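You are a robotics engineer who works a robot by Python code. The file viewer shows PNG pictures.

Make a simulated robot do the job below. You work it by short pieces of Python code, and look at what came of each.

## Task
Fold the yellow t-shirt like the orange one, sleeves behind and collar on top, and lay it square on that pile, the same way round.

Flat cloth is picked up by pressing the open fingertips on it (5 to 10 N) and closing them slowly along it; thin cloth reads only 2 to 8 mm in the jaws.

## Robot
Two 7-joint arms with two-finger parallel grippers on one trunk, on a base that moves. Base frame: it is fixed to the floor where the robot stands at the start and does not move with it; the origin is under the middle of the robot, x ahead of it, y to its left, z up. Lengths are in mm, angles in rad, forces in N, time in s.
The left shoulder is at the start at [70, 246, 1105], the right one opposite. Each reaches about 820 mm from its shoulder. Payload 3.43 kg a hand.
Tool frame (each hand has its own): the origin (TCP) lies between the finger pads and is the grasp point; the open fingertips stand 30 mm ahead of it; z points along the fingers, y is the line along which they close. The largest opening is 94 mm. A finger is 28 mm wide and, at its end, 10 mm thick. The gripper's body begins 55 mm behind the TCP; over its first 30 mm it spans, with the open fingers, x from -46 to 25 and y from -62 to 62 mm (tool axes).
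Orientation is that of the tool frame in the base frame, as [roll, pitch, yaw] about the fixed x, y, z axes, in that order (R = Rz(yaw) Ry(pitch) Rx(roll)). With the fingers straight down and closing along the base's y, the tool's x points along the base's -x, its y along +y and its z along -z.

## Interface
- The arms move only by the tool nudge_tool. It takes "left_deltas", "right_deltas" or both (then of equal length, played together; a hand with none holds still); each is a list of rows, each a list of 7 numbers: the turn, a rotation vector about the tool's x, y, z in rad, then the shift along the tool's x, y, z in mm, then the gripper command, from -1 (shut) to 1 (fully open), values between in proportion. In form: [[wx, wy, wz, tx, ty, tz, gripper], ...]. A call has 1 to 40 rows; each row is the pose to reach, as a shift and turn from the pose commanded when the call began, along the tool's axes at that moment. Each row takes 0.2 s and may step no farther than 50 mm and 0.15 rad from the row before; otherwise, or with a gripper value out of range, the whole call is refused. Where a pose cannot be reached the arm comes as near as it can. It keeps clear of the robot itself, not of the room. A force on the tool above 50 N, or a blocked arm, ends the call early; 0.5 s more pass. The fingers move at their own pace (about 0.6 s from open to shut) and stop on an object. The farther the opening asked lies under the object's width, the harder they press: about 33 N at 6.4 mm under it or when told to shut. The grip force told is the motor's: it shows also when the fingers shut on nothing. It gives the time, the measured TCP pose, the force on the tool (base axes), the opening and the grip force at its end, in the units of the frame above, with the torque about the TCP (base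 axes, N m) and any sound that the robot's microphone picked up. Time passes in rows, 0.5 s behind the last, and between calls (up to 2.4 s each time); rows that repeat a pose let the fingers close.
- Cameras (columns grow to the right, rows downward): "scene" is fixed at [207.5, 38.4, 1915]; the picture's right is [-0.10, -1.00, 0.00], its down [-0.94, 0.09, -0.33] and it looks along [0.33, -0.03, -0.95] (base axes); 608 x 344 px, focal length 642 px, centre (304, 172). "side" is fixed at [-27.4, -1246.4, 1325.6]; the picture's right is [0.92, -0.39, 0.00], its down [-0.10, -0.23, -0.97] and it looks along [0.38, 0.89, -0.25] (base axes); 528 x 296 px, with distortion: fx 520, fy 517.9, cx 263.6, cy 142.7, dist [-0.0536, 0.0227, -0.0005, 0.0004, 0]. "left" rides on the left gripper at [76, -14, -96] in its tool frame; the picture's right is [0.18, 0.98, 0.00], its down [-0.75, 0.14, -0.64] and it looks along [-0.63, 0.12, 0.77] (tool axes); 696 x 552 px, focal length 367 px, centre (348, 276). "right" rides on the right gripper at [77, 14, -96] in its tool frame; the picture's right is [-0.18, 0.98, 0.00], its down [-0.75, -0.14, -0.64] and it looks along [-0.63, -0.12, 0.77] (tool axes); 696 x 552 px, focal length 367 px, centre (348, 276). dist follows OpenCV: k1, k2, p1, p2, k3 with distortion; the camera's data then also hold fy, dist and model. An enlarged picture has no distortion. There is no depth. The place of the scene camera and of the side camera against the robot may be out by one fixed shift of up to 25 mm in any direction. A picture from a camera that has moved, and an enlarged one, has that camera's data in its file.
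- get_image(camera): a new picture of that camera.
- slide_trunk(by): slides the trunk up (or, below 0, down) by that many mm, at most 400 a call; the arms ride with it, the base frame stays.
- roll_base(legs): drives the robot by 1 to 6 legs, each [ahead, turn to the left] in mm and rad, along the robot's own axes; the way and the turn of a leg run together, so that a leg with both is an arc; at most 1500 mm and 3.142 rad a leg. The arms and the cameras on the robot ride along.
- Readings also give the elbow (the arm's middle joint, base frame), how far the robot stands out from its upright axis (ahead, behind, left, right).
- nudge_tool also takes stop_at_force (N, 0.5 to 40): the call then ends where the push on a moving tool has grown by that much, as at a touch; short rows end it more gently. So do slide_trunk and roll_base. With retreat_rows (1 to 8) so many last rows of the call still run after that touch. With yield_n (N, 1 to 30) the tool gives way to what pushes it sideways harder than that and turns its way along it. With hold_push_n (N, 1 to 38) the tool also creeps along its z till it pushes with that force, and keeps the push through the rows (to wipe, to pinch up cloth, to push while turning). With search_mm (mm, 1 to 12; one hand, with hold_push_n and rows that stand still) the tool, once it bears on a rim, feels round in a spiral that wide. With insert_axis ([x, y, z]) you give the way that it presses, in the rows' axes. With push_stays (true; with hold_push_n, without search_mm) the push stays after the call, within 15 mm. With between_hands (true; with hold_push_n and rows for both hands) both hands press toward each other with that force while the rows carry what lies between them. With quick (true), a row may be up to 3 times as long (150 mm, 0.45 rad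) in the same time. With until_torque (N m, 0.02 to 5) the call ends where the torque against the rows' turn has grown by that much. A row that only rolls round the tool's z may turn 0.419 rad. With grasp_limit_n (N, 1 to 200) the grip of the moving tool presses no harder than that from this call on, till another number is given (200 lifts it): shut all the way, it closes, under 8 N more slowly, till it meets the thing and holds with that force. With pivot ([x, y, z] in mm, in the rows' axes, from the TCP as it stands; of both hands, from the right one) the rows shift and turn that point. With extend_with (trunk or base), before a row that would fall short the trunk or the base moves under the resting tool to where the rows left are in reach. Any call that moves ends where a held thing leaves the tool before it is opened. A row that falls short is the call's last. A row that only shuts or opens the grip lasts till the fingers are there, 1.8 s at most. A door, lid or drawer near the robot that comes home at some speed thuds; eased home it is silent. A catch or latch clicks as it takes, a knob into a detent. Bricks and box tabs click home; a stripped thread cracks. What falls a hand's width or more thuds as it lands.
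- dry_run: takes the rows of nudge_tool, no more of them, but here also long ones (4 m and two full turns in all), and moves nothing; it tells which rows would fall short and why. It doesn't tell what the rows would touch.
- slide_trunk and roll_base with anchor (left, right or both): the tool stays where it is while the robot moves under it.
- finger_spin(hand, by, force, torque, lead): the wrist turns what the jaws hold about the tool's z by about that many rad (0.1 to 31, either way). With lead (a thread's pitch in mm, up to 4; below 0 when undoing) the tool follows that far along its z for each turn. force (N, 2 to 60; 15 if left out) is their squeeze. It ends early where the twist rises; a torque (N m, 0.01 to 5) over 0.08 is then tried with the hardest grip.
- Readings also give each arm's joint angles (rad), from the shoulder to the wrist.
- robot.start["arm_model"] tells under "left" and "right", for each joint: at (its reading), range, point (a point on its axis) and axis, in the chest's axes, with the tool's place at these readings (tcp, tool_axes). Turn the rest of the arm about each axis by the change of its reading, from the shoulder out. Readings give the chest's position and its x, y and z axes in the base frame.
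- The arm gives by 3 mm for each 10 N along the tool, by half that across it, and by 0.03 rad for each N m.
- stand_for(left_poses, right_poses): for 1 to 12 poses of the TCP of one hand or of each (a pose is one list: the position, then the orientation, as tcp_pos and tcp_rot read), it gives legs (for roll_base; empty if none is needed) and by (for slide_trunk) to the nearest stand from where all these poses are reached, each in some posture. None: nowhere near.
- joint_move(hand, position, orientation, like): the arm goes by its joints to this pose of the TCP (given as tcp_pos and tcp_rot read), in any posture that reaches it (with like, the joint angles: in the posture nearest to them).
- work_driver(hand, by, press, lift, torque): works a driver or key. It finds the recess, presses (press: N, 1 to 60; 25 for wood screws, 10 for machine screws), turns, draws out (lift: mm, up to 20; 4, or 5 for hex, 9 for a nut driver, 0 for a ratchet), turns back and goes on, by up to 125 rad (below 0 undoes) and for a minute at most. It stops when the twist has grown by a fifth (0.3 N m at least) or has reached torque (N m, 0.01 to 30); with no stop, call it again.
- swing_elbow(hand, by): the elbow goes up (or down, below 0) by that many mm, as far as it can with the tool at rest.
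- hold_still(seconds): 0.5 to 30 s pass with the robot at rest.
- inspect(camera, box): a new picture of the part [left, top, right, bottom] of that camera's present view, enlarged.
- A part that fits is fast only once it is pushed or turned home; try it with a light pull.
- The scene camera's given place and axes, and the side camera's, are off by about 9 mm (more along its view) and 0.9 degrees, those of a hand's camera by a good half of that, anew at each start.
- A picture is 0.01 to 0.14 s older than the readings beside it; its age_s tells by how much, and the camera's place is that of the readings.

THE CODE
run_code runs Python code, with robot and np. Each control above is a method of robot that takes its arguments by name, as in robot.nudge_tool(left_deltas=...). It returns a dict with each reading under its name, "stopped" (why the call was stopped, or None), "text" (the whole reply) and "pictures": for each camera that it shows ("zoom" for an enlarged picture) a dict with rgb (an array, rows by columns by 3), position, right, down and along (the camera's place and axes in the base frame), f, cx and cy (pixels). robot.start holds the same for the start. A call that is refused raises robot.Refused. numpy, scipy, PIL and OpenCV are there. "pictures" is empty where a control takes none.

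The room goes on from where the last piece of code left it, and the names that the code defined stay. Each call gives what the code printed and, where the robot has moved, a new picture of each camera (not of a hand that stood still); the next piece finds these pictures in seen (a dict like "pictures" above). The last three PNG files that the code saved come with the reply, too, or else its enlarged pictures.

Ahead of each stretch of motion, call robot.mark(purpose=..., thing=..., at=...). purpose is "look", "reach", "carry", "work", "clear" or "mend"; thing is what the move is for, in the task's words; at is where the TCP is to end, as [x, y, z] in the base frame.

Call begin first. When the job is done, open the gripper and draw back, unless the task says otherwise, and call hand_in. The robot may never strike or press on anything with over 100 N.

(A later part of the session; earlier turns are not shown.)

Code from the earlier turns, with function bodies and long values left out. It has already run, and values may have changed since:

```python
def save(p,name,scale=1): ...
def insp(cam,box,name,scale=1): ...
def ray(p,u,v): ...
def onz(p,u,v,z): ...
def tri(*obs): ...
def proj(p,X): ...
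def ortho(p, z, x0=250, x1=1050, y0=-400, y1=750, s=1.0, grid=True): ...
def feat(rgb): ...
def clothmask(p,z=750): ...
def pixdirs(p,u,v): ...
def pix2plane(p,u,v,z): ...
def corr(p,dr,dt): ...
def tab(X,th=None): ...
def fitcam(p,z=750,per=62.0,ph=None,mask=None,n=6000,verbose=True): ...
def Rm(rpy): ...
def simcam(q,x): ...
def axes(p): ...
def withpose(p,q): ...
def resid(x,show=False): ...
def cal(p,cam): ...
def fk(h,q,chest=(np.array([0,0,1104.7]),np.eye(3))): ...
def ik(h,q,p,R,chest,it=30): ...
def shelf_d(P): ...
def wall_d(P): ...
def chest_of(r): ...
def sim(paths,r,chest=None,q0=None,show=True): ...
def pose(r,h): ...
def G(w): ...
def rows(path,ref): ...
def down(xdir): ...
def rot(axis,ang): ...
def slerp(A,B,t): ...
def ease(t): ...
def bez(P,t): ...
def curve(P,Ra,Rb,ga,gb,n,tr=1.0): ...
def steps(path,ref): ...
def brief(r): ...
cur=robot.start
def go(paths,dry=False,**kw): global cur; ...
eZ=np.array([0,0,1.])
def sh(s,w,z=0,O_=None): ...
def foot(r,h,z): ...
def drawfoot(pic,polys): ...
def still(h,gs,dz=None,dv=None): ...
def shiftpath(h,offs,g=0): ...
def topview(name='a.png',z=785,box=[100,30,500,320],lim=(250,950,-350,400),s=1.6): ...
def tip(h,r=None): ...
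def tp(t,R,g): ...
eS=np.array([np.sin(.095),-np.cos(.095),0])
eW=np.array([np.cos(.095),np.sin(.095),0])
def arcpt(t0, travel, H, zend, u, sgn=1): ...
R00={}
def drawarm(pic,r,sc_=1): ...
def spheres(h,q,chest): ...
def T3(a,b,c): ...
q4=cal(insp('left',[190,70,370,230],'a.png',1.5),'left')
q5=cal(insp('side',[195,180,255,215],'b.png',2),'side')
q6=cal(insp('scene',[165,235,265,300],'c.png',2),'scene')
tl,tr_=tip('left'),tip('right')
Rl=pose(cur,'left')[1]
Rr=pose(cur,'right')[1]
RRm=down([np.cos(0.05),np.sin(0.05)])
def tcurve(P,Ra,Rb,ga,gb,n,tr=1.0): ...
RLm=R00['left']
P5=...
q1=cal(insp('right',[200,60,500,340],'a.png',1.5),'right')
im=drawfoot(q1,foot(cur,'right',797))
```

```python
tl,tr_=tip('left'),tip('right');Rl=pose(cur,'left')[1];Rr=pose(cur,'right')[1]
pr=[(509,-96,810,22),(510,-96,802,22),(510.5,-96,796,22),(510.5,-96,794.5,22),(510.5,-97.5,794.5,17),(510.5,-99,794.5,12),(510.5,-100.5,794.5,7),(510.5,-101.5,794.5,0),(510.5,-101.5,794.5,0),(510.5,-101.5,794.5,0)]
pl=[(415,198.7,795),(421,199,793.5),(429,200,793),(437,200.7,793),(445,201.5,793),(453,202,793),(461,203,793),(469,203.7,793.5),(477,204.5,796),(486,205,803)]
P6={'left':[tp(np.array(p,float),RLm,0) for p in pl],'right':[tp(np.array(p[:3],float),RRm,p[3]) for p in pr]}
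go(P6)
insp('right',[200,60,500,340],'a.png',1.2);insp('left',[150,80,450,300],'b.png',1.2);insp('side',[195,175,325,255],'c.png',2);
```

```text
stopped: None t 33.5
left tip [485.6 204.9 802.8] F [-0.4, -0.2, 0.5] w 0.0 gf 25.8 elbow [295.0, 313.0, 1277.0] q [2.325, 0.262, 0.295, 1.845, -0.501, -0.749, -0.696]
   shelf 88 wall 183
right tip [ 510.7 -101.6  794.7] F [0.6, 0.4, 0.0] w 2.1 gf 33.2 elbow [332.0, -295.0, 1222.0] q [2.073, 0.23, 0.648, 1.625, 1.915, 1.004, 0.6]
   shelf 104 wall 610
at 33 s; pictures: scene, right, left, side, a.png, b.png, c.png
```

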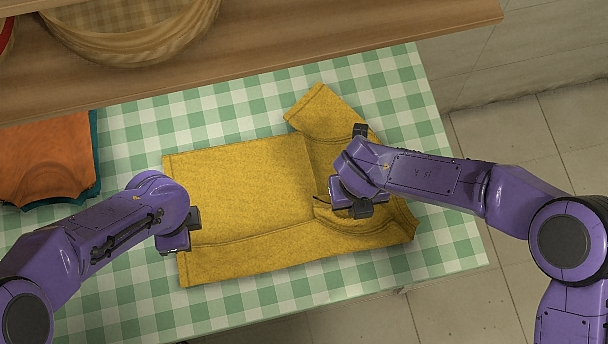

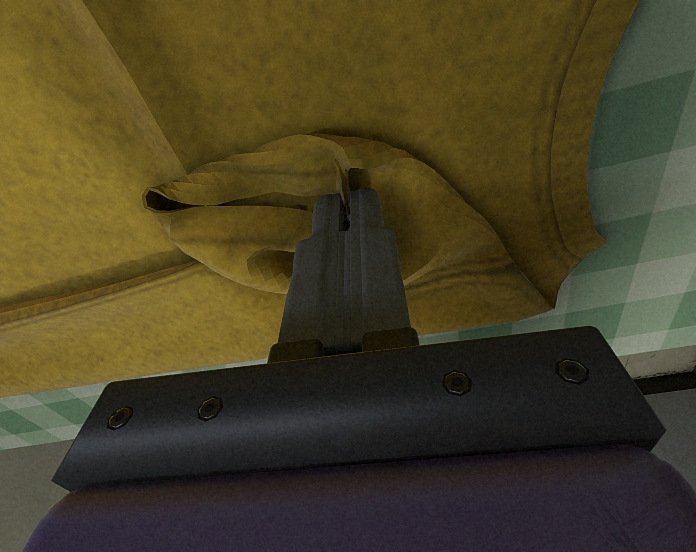

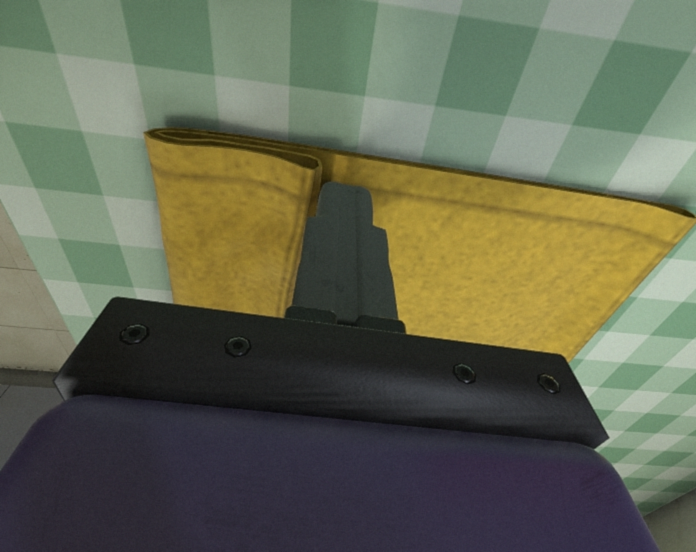

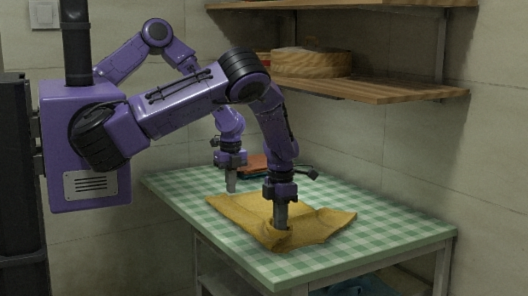

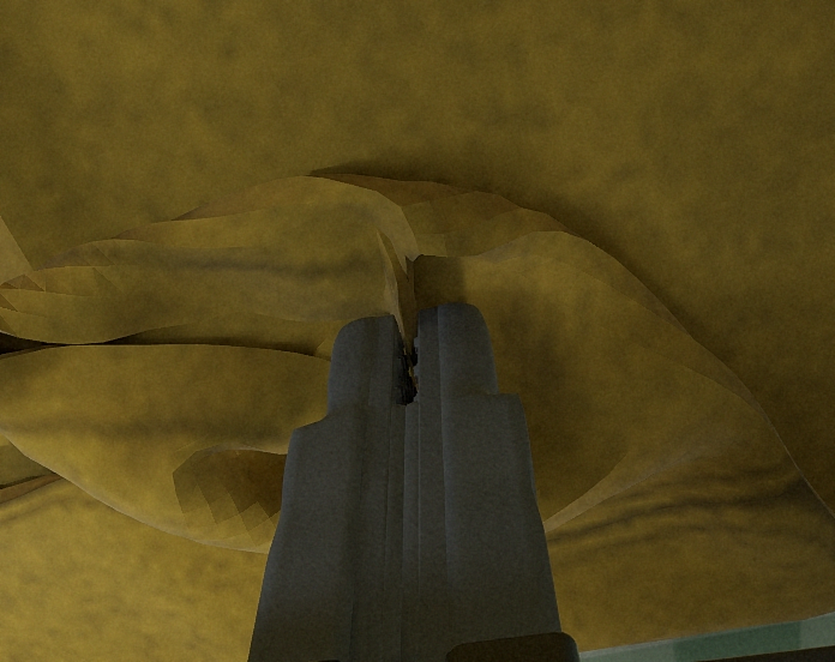

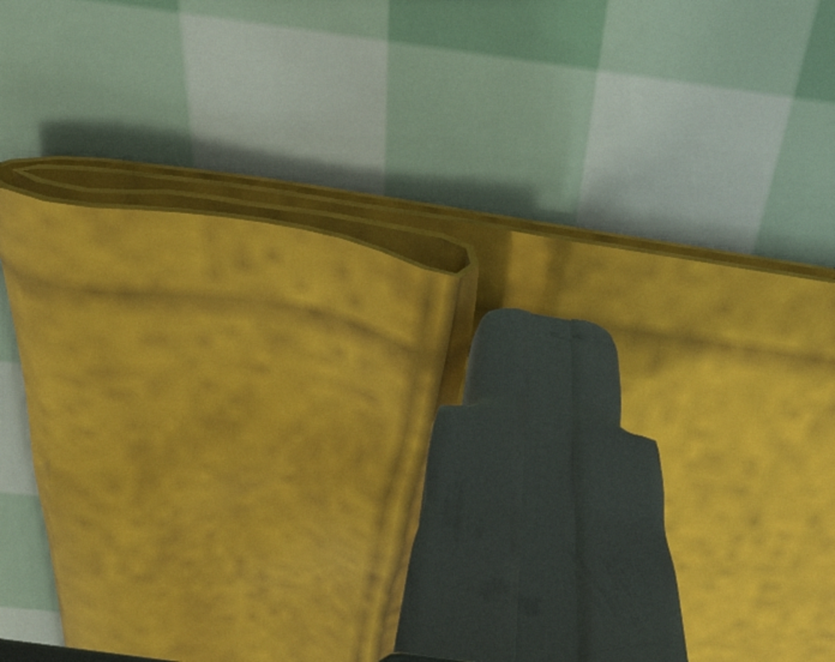

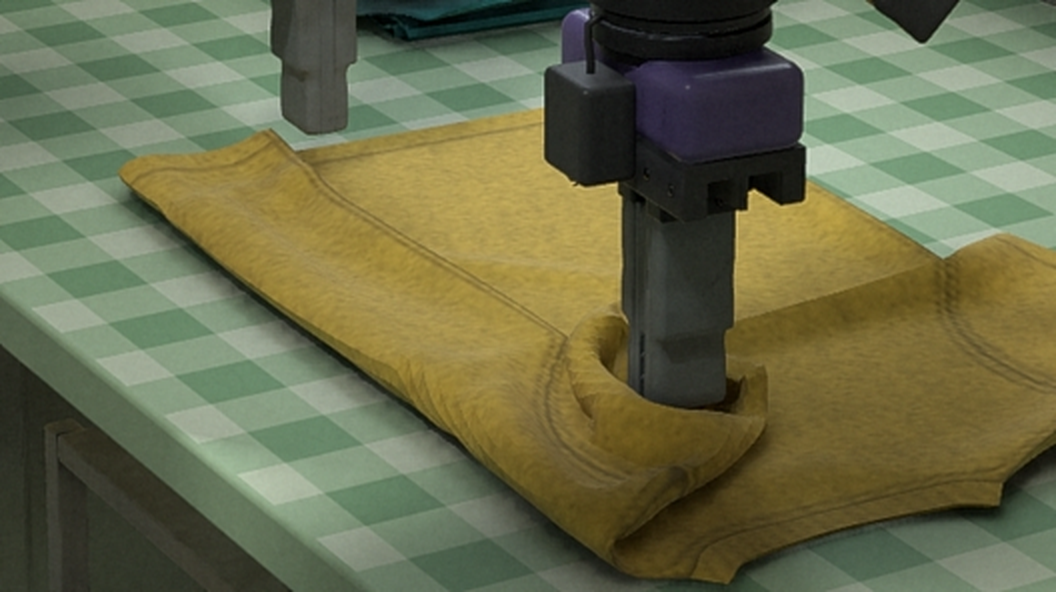

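```python
tr_=tip('right');Rr=pose(cur,'right')[1]
RRn=down(-eS)
P7={'right':tcurve([tr_,[520,-101,822],[560,-96,822],[580,-93,802]],Rr,RRn,0,0,14)}
o=go(P7,dry=True)
go(P7)
insp('right',[100,20,500,340],'a.png',1.2);topview('b.png');insp('side',[220,185,350,260],'c.png',2);
```

```text
[(np.float64(7.4), 0.144)]
right maxerr 0.2 shelf 54 (row 11) wall 585 q [ 1.89  0.2   0.79  1.27  1.82  1.23 -1.23] elbow [ 350. -283. 1176.]
every row is in reach
stopped: None t 36.8
left tip [485.6 204.6 803.4] F [-0.1, -0.1, 0.3] w 0.0 gf 25.6 elbow [294.0, 313.0, 1277.0] q [2.328, 0.262, 0.295, 1.847, -0.501, -0.749, -0.696]
   shelf 89 wall 183
right tip [579.8 -93.3 801.9] F [0.2, -0.1, 0.7] w 2.1 gf 33.3 elbow [349.0, -284.0, 1176.0] q [1.895, 0.204, 0.789, 1.274, 1.822, 1.22, -1.223]
   shelf 56 wall 586
at 37 s; pictures: scene, right, side, a.png, b.png, c.png
```

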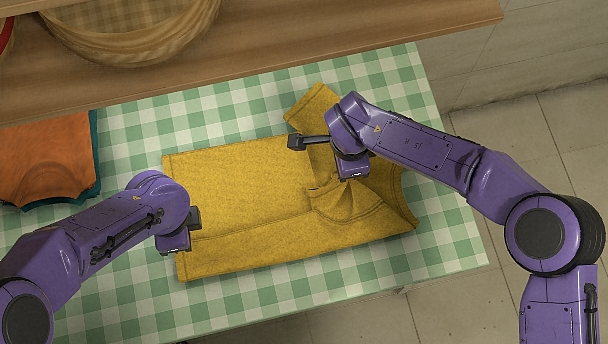

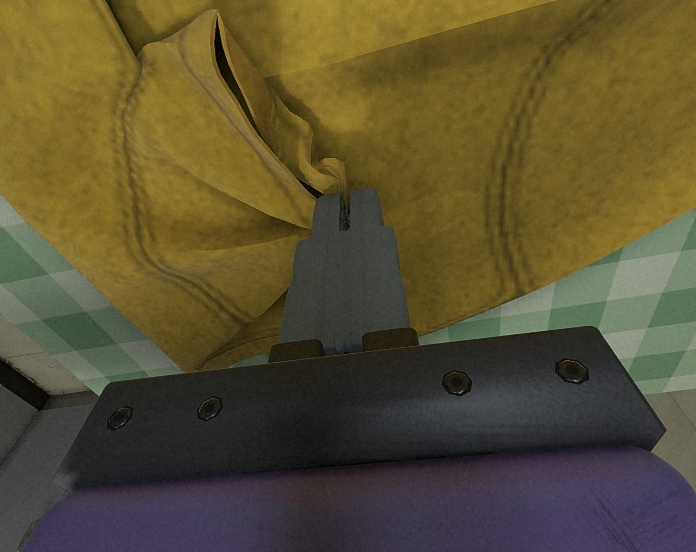

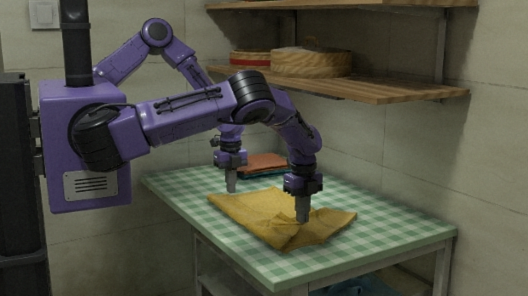

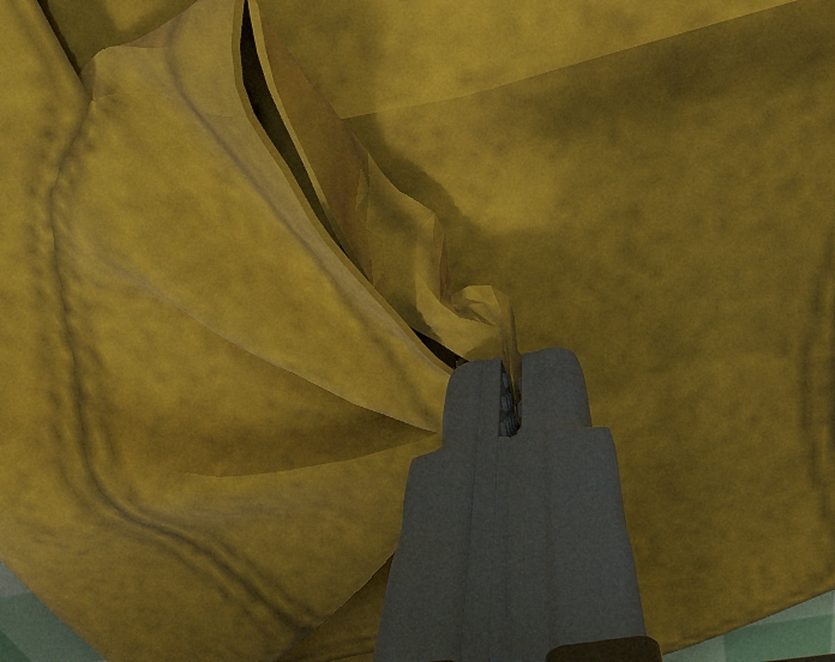

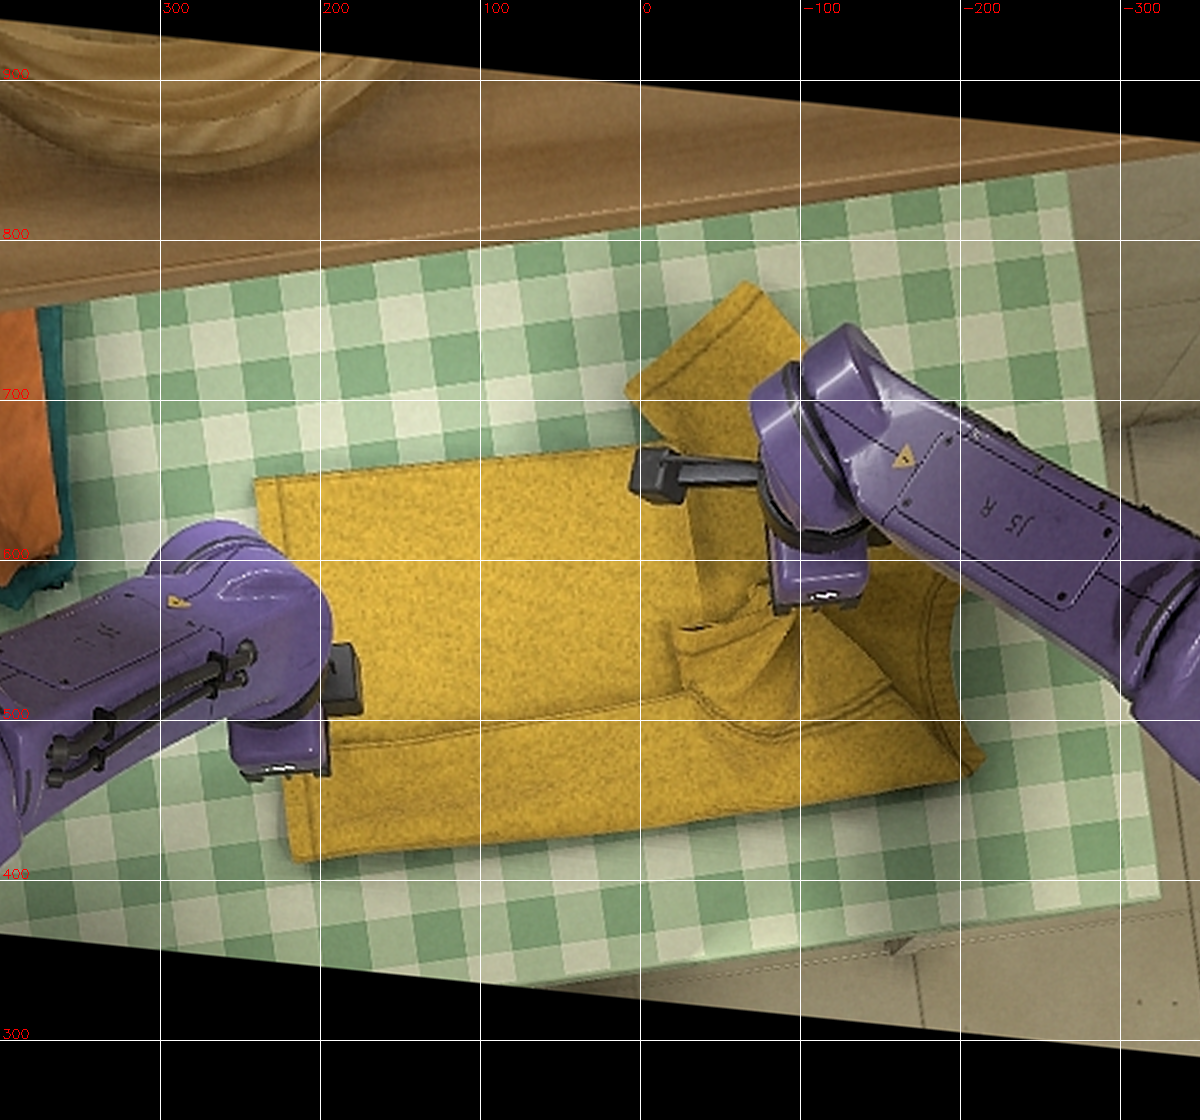

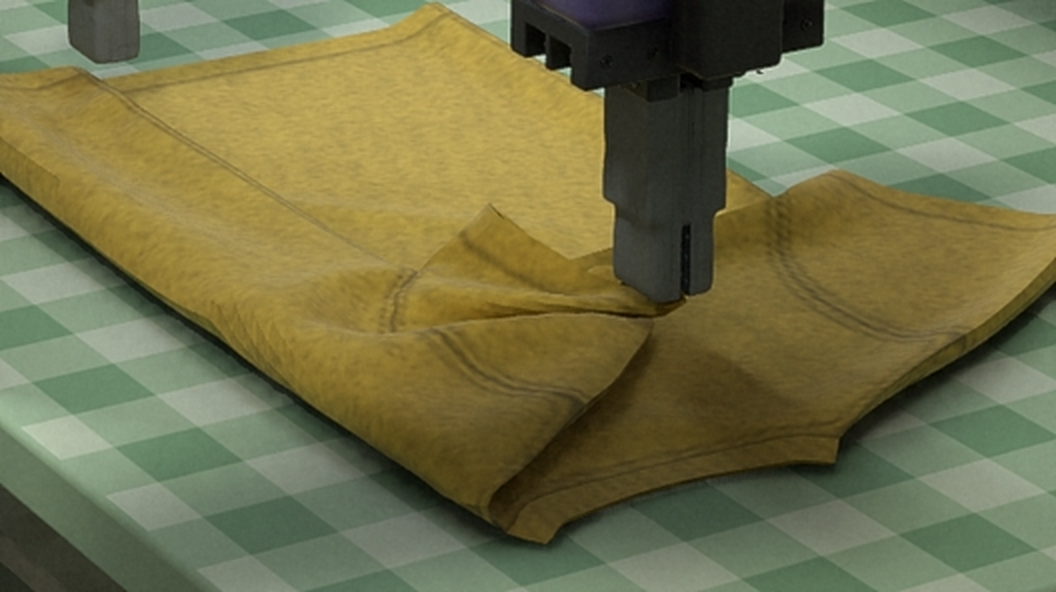

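```python
tl=tip('left');Rl=pose(cur,'left')[1]
RLp=rot(-eS,np.radians(-30))@R00['left']
P8={'left':tcurve([tl,[470,150,850],[470,-95,850],[486,-100,812]],Rl,RLp,0,0,12,0.8)}
P8['right']=[(pose(cur,'right')[0],pose(cur,'right')[1],0)]*12
o=go(P8,dry=True)
```

```text
[(np.float64(43.3), 0.067), (np.float64(0.0), 0.0)]
left maxerr 0.2 shelf 94 (row 0) wall 192 q [ 2.15 -0.37  0.8   1.58 -1.22 -0.96  0.63] elbow [ 300.  122. 1232.]
right maxerr 0.0 shelf 56 (row 0) wall 586 q [ 1.89  0.2   0.79  1.27  1.82  1.22 -1.22] elbow [ 350. -284. 1176.]
arm-arm 3 (row 11)
every row is in reach
at 37 s; pictures: scene, side
```

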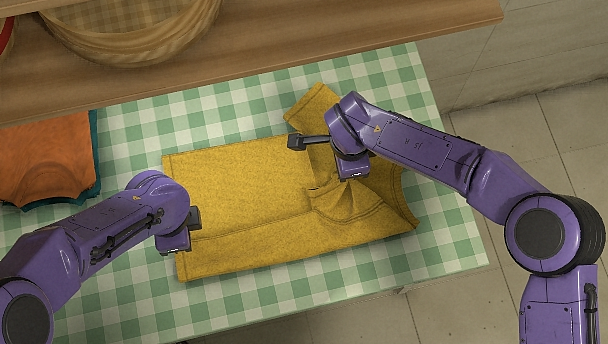

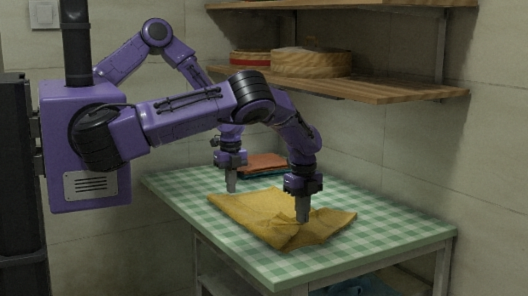

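```python
RLp=rot(-eS,np.radians(-38))@R00['left']
P8={'left':tcurve([tl,[470,150,850],[465,-80,850],[484,-90,812]],Rl,RLp,0,0,13,0.8)}
o=sim({'left':P8['left'],'right':[(pose(cur,'right')[0],pose(cur,'right')[1],0)]*13},cur)
robot.mark(purpose='mend',thing='yellow t-shirt (hold the near flap while the sleeve is drawn out)',at=[466,-90,818])
go(P8)
if cur['stopped'] is None:
    t=tip('left')
    go({'left':[tp(t-eZ*d,RLp,0) for d in (5,10,14,17,19,21,22.5)]},stop_at_force=4)
insp('right',[0,20,450,380],'a.png',1.2);insp('side',[220,185,350,260],'c.png',2);
```

```text
left maxerr 0.1 shelf 95 (row 0) wall 192 q [ 2.15 -0.37  0.81  1.67 -1.44 -1.06  0.89] elbow [ 301.  121. 1230.]
right maxerr 0.0 shelf 56 (row 0) wall 586 q [ 1.89  0.2   0.79  1.27  1.82  1.22 -1.22] elbow [ 350. -284. 1176.]
arm-arm 20 (row 12)
stopped: None t 41.0
left tip [485.2 -90.2 812.8] F [-0.6, 0.9, 1.7] w 0.0 gf 25.9 elbow [349.0, 184.0, 1159.0] q [1.815, -0.127, 1.051, 1.667, -1.599, -1.482, 0.906]
   shelf 179 wall 249
right tip [579.9 -93.7 801.9] F [-0.1, 0.2, 0.3] w 2.1 gf 33.4 elbow [349.0, -285.0, 1176.0] q [1.895, 0.204, 0.789, 1.274, 1.822, 1.222, -1.223]
   shelf 56 wall 586
stopped: None t 42.8
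left tip [485.1 -90.7 790.7] F [-0.8, 1.4, 1.0] w 0.0 gf 25.2 elbow [350.0, 179.0, 1147.0] q [1.78, -0.148, 1.009, 1.646, -1.655, -1.443, 0.927]
   shelf 179 wall 250
right tip [579.8 -93.6 801.9] F [0.3, 0.5, 0.5] w 2.1 gf 33.7 elbow [349.0, -285.0, 1176.0] q [1.895, 0.204, 0.789, 1.274, 1.822, 1.222, -1.223]
   shelf 56 wall 586
at 43 s; pictures: scene, left, side, a.png, c.png
```

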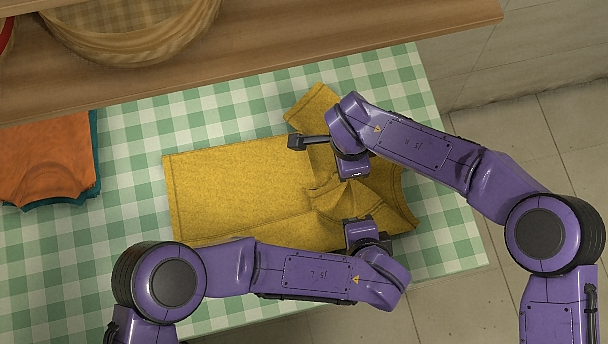

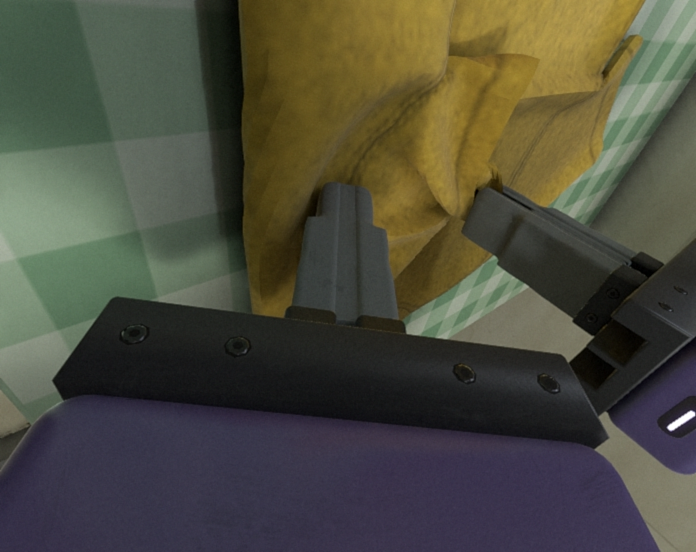

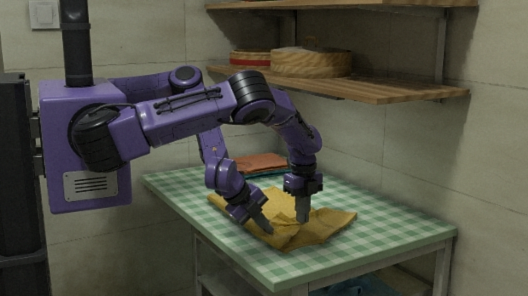

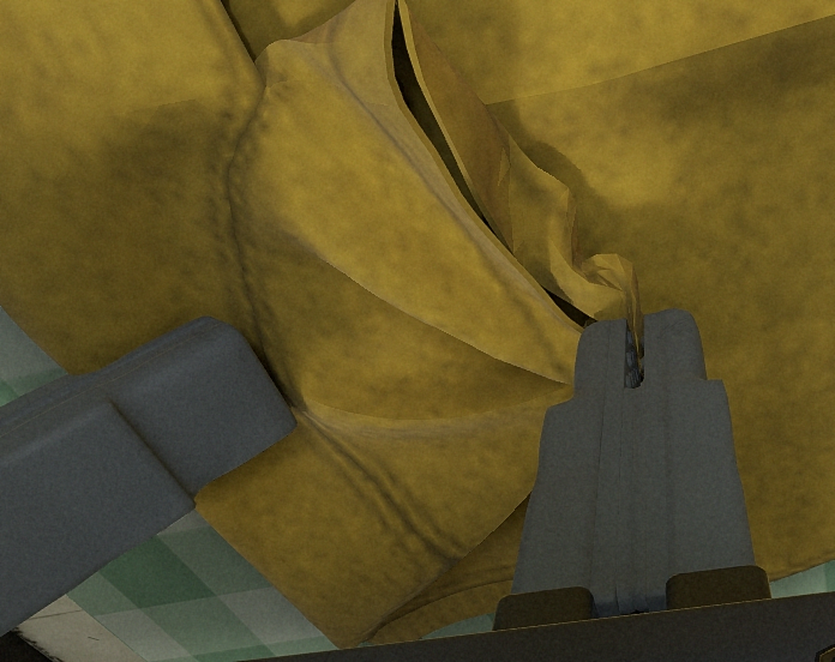

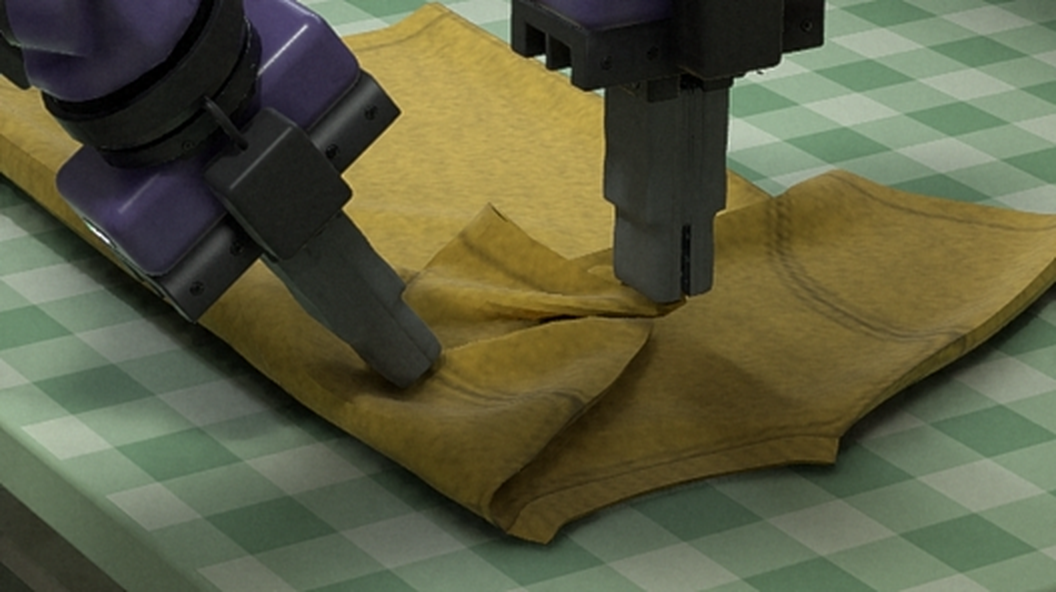

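```python
t=tip('left');Rl=pose(cur,'left')[1]
go({'left':[tp(t-eW*d-eZ*0.7,Rl,0) for d in (3,8,13,18,23,27,30)]})
insp('right',[0,20,450,380],'a.png',1.2);topview('b.png');insp('side',[220,185,350,260],'c.png',2);
```

```text
stopped: None t 44.7
left tip [456.  -93.  789.7] F [3.2, 1.3, 3.0] w 0.0 gf 26.0 elbow [347.0, 172.0, 1151.0] q [1.792, -0.173, 1.014, 1.716, -1.641, -1.499, 1.026]
   shelf 182 wall 253
right tip [579.5 -93.5 801.7] F [-1.0, 0.3, 0.1] w 2.1 gf 33.3 elbow [349.0, -285.0, 1176.0] q [1.895, 0.204, 0.789, 1.274, 1.824, 1.222, -1.223]
   shelf 56 wall 586
at 45 s; pictures: scene, left, side, a.png, b.png, c.png
```

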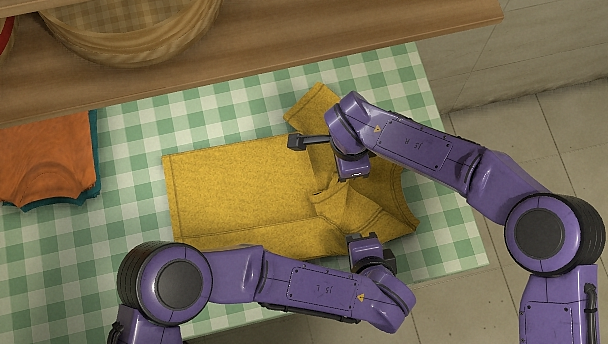

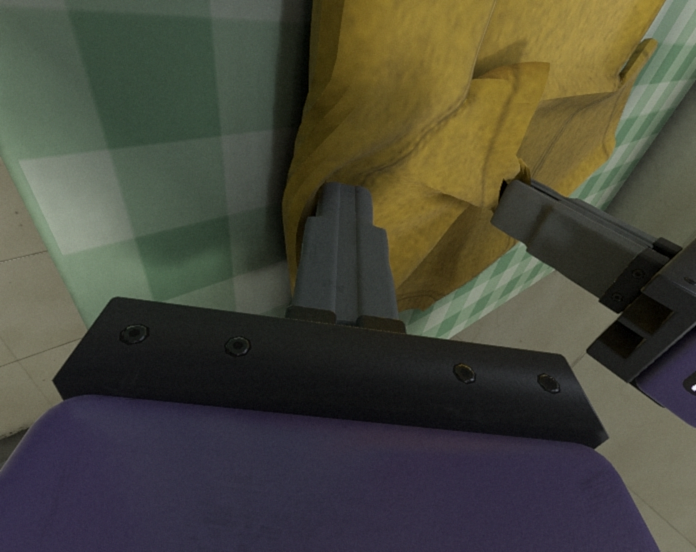

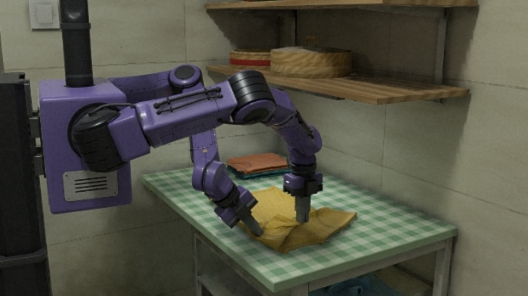

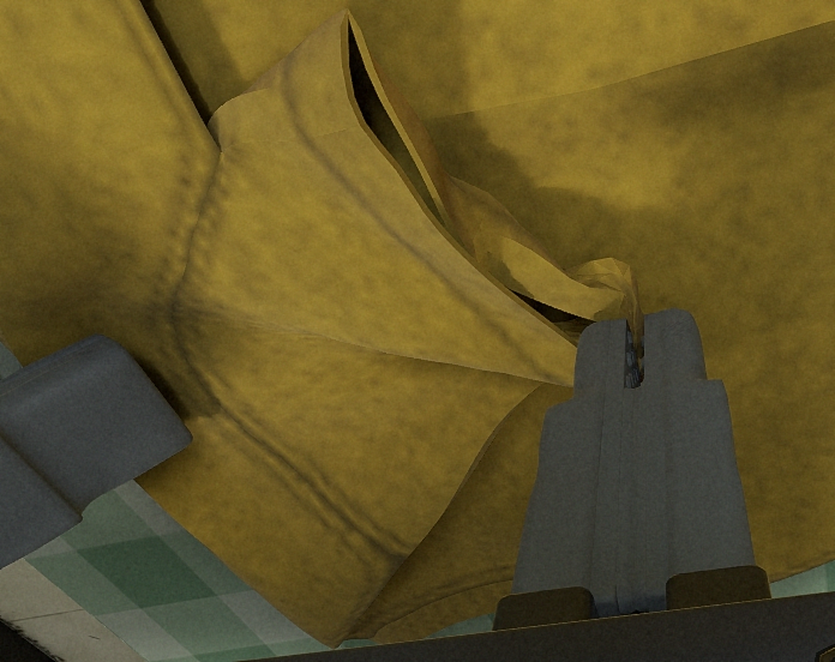

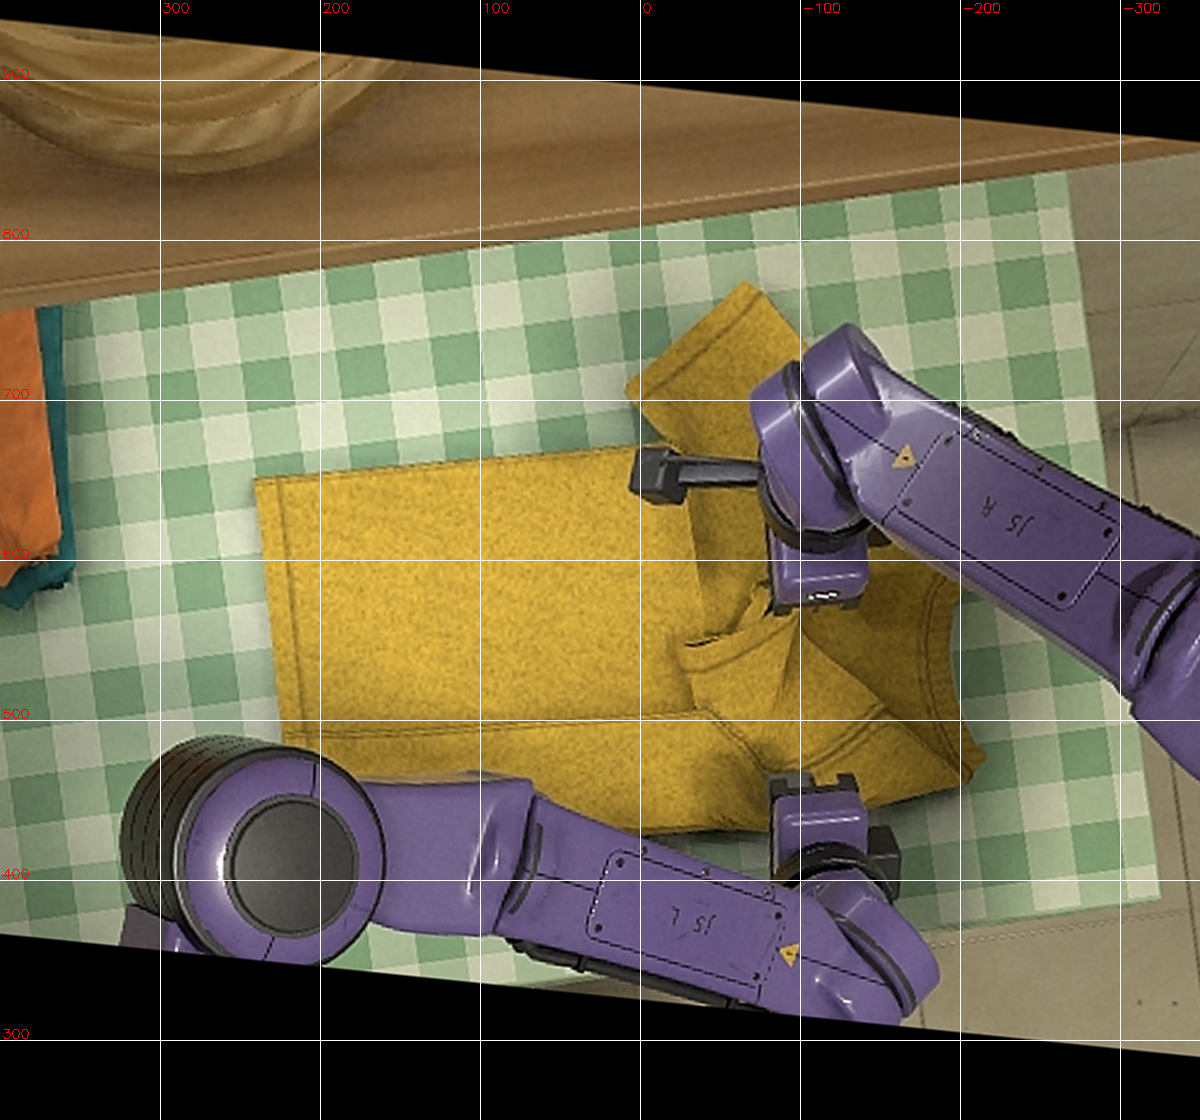

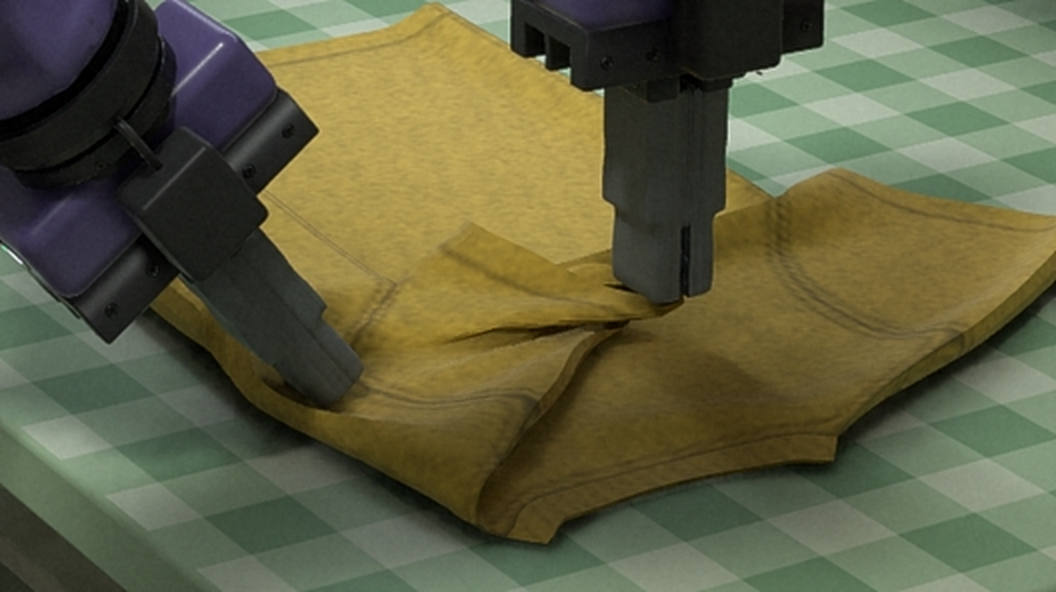

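```python
t=tip('left');Rl=pose(cur,'left')[1];tr_=tip('right');Rr=pose(cur,'right')[1]
pl=[t+eZ*0,t+eZ*0,t+eZ*8,(462,-105,808),(474,-130,815),(485,-155,813),(488,-163,803),(488,-164,794),(487,-164,790.3)]
pl+=[np.array([487,-164,790.0])-eW*d for d in (4,9,15,21,26,29)]+[np.array([487,-164,796.0])-eW*29,np.array([487,-164,812.0])-eW*27]
pr=[(1,0,8),(3,0,16),(8,3,22),(16,7,26),(24,10,28),(31,12,30)]
prr=[tp(tr_+eW*a+eZ*b,Rr,g) for a,b,g in pr];prr+=[prr[-1]]*(len(pl)-len(prr))
P9={'left':[tp(np.array(p,float),Rl,0) for p in pl],'right':prr}
o=go(P9,dry=True)
go(P9)
insp('right',[0,20,450,380],'a.png',1.2);topview('b.png');insp('side',[220,185,350,260],'c.png',2);
```

```text
[(np.float64(28.6), 0.0), (np.float64(8.9), 0.0)]
left maxerr 0.1 shelf 182 (row 0) wall 252 q [ 1.73 -0.35  1.11  1.44 -1.54 -1.57  0.91] elbow [ 332.  122. 1133.]
right maxerr 0.1 shelf 32 (row 5) wall 586 q [ 1.85  0.14  0.8   1.08  1.85  1.32 -1.36] elbow [ 354. -265. 1164.]
arm-arm 50 (row 0)
every row is in reach
stopped: None t 48.7
left tip [ 459.5 -167.2  811.4] F [-0.4, 0.5, -0.2] w 0.0 gf 25.8 elbow [338.0, 132.0, 1110.0] q [1.616, -0.309, 1.183, 1.429, -1.609, -1.674, 0.909]
   shelf 197 wall 264
right tip [610.5 -90.6 814.1] F [0.5, -0.2, -0.5] w 30.3 gf 0.1 elbow [355.0, -265.0, 1166.0] q [1.84, 0.138, 0.803, 1.075, 1.847, 1.312, -1.356]
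   shelf 32 wall 587
at 49 s; pictures: scene, right, left, side, a.png, b.png, c.png
```

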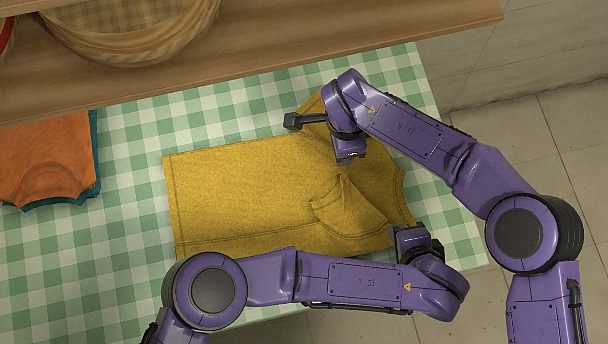

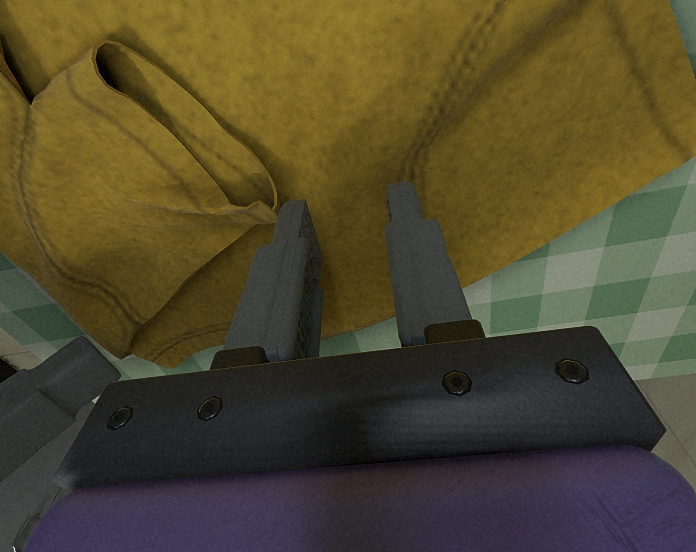

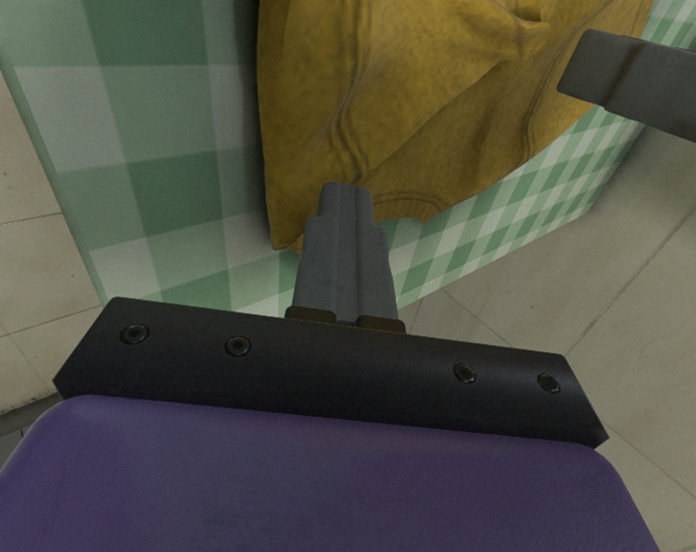

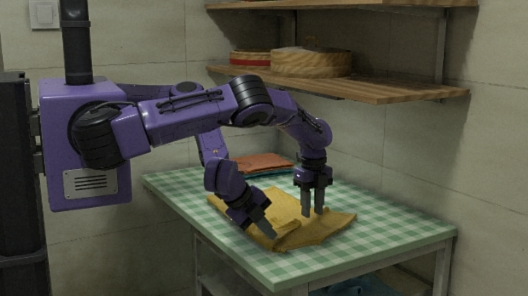

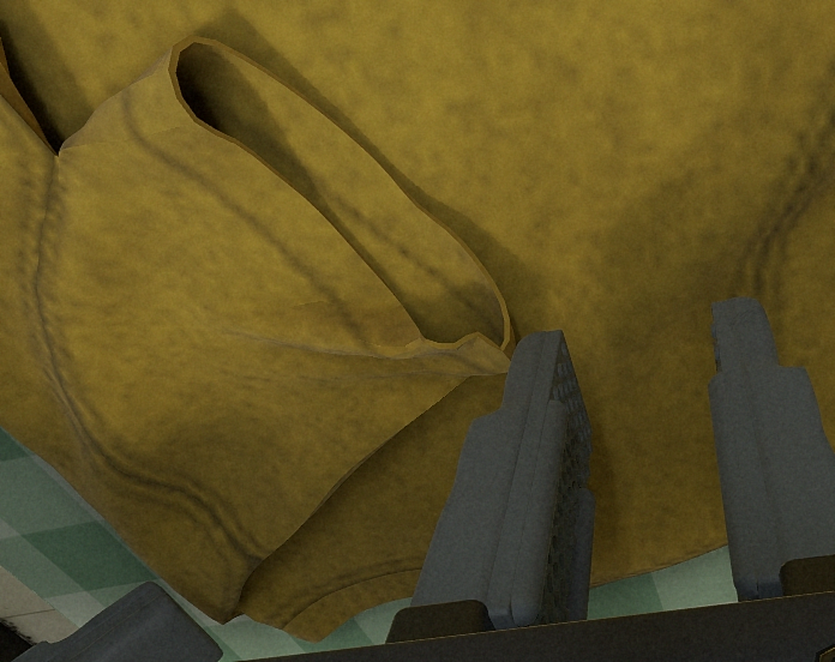

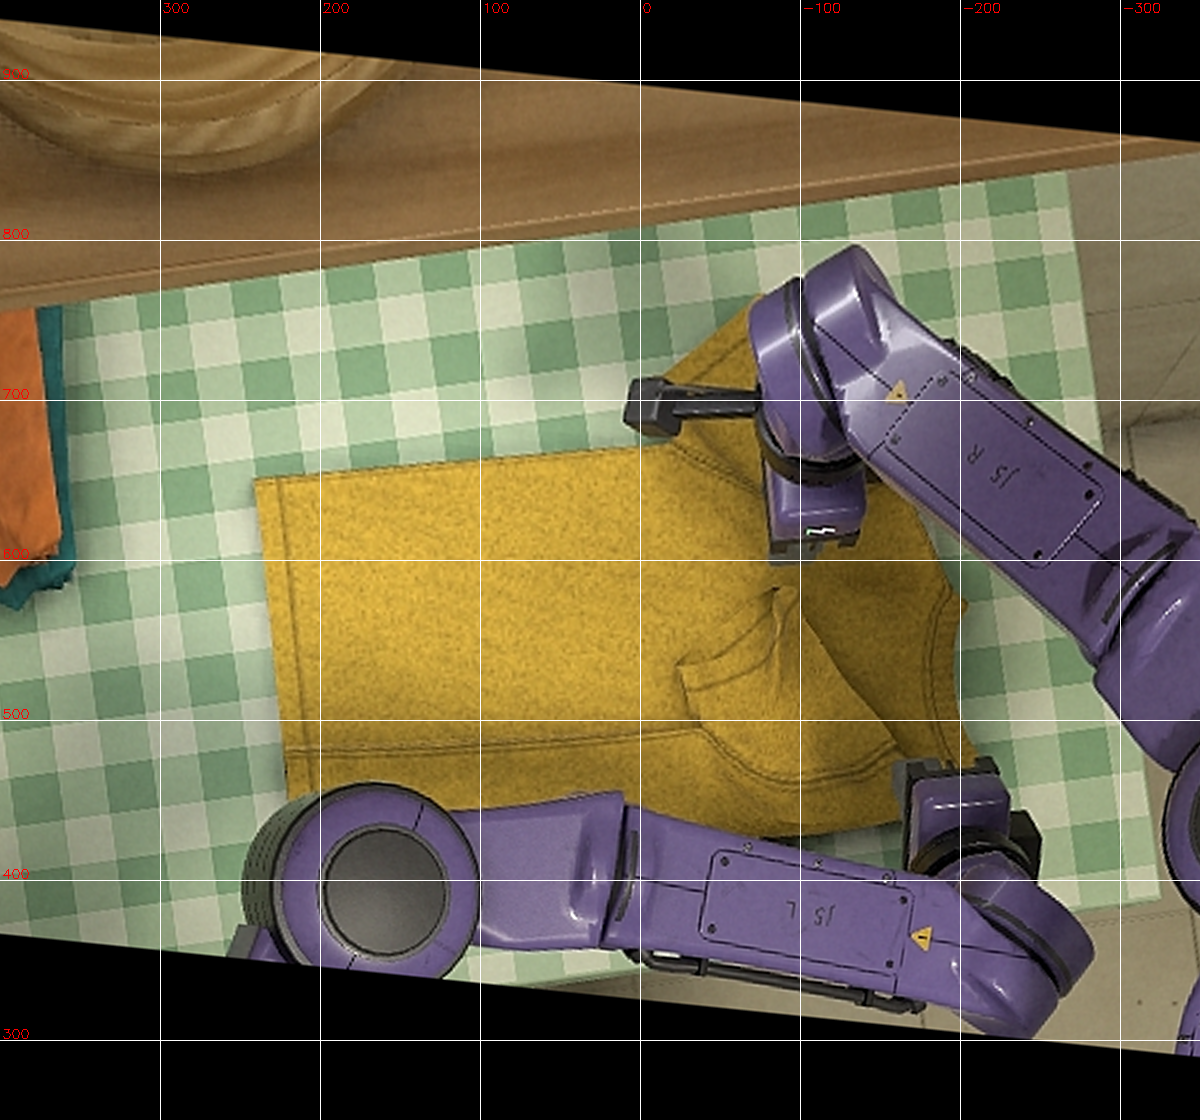

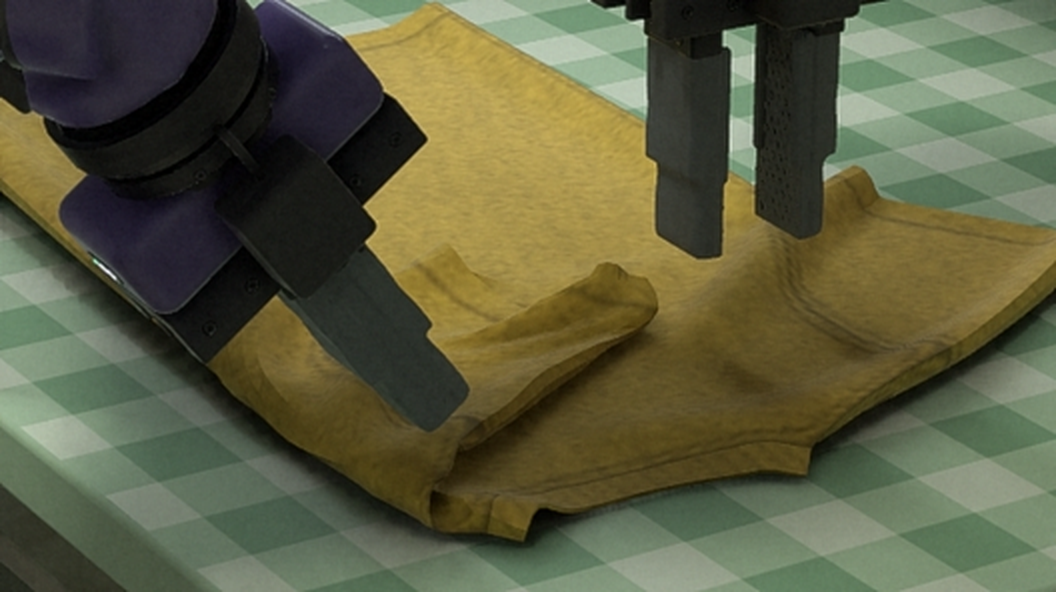

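```python
zs=cal(insp('side',[290,195,370,240],'c.png',2),'side')
zt=cal(insp('scene',[270,70,370,150],'b.png',2),'scene')
def chest_at(x,y,phi,z): return (np.array([x,y,z],float),rot([0,0,1],phi))
def ride(t,R,b0,b1):
    Rz=rot([0,0,1],b1[2]-b0[2]);return Rz@(t-np.r_[b0[:2],0])+np.r_[b1[:2],0],Rz@R
tl=tip('left');Rl=pose(cur,'left')[1];tr_=tip('right');Rr=pose(cur,'right')[1]
RV=down(-eS)
for zc in (1105,1040):
  for phi in (0.13,0.2):
    ch=chest_at(68,5,phi,zc);print(zc,phi)
    P={'left':tcurve([tl,[450,0,850],[560,200,830],[628,214,800],[628,214,782]],Rl,RV,0,30,20),'right':tcurve([tr_,[700,-75,815],[738,-72,805],[738,-72,782]],Rr,RV,30,30,20)}
    o=sim(P,cur,chest=ch)
    print([round(l[2]) for l in o['right']],[round(l[2]) for l in o['left']][10:])
```

```text
1105 0.13
left maxerr 0.2 shelf 48 (row 13) wall 63 q [ 1.38  0.49  1.57  1.29 -1.19 -1.72 -0.26] elbow [ 354.  401. 1053.]
right maxerr 0.2 shelf -1 (row 7) wall 585 q [ 1.7   0.16  0.77  0.79  1.88  1.36 -1.5 ] elbow [ 460. -217. 1121.]
arm-arm 69 (row 0)
[21, 18, 14, 10, 8, 3, 0, -1, 0, 0, 0, 1, 3, 6, 9, 12, 15, 17, 18, 20] [79, 63, 53, 48, 49, 49, 51, 54, 56, 58]
1105 0.2
left maxerr 0.2 shelf 48 (row 13) wall 81 q [ 1.13  0.31  1.97  1.18 -1.39 -2.   -0.24] elbow [332. 373. 995.]
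right maxerr 0.2 shelf -7 (row 10) wall 585 q [ 1.76  0.29  0.74  0.95  1.87  1.29 -1.41] elbow [ 475. -230. 1138.]
arm-arm 63 (row 0)
[20, 17, 12, 8, 4, -1, -4, -5, -5, -7, -7, -6, -4, -1, 2, 3, 5, 6, 8, 9] [79, 63, 53, 48, 49, 52, 55, 58, 61, 63]
1040 0.13
left maxerr 0.1 shelf 48 (row 13) wall 60 q [ 1.46  0.51  1.63  1.35 -1.07 -1.88 -0.17] elbow [ 354.  408. 1012.]
right maxerr 0.2 shelf 9 (row 7) wall 585 q [ 1.84  0.19  0.77  0.87  1.88  1.46 -1.52] elbow [ 455. -226. 1096.]
arm-arm 35 (row 0)
[25, 22, 19, 18, 15, 13, 10, 9, 10, 12, 12, 13, 15, 18, 20, 23, 25, 28, 30, 31] [79, 63, 53, 48, 49, 52, 55, 58, 60, 62]
1040 0.2
left maxerr 37.0 shelf 48 (row 13) wall 100 q [ 1.11  0.26  2.19  1.24 -1.31 -2.33 -0.07] elbow [336. 363. 929.]
right maxerr 0.2 shelf 6 (row 7) wall 585 q [ 1.9   0.32  0.73  1.02  1.87  1.4  -1.44] elbow [ 467. -238. 1111.]
arm-arm 39 (row 1)
[24, 21, 19, 16, 13, 10, 7, 6, 7, 6, 6, 7, 9, 11, 14, 16, 19, 20, 21, 23] [79, 63, 53, 48, 49, 52, 55, 58, 61, 63]
at 49 s; pictures: c.png, b.png
```

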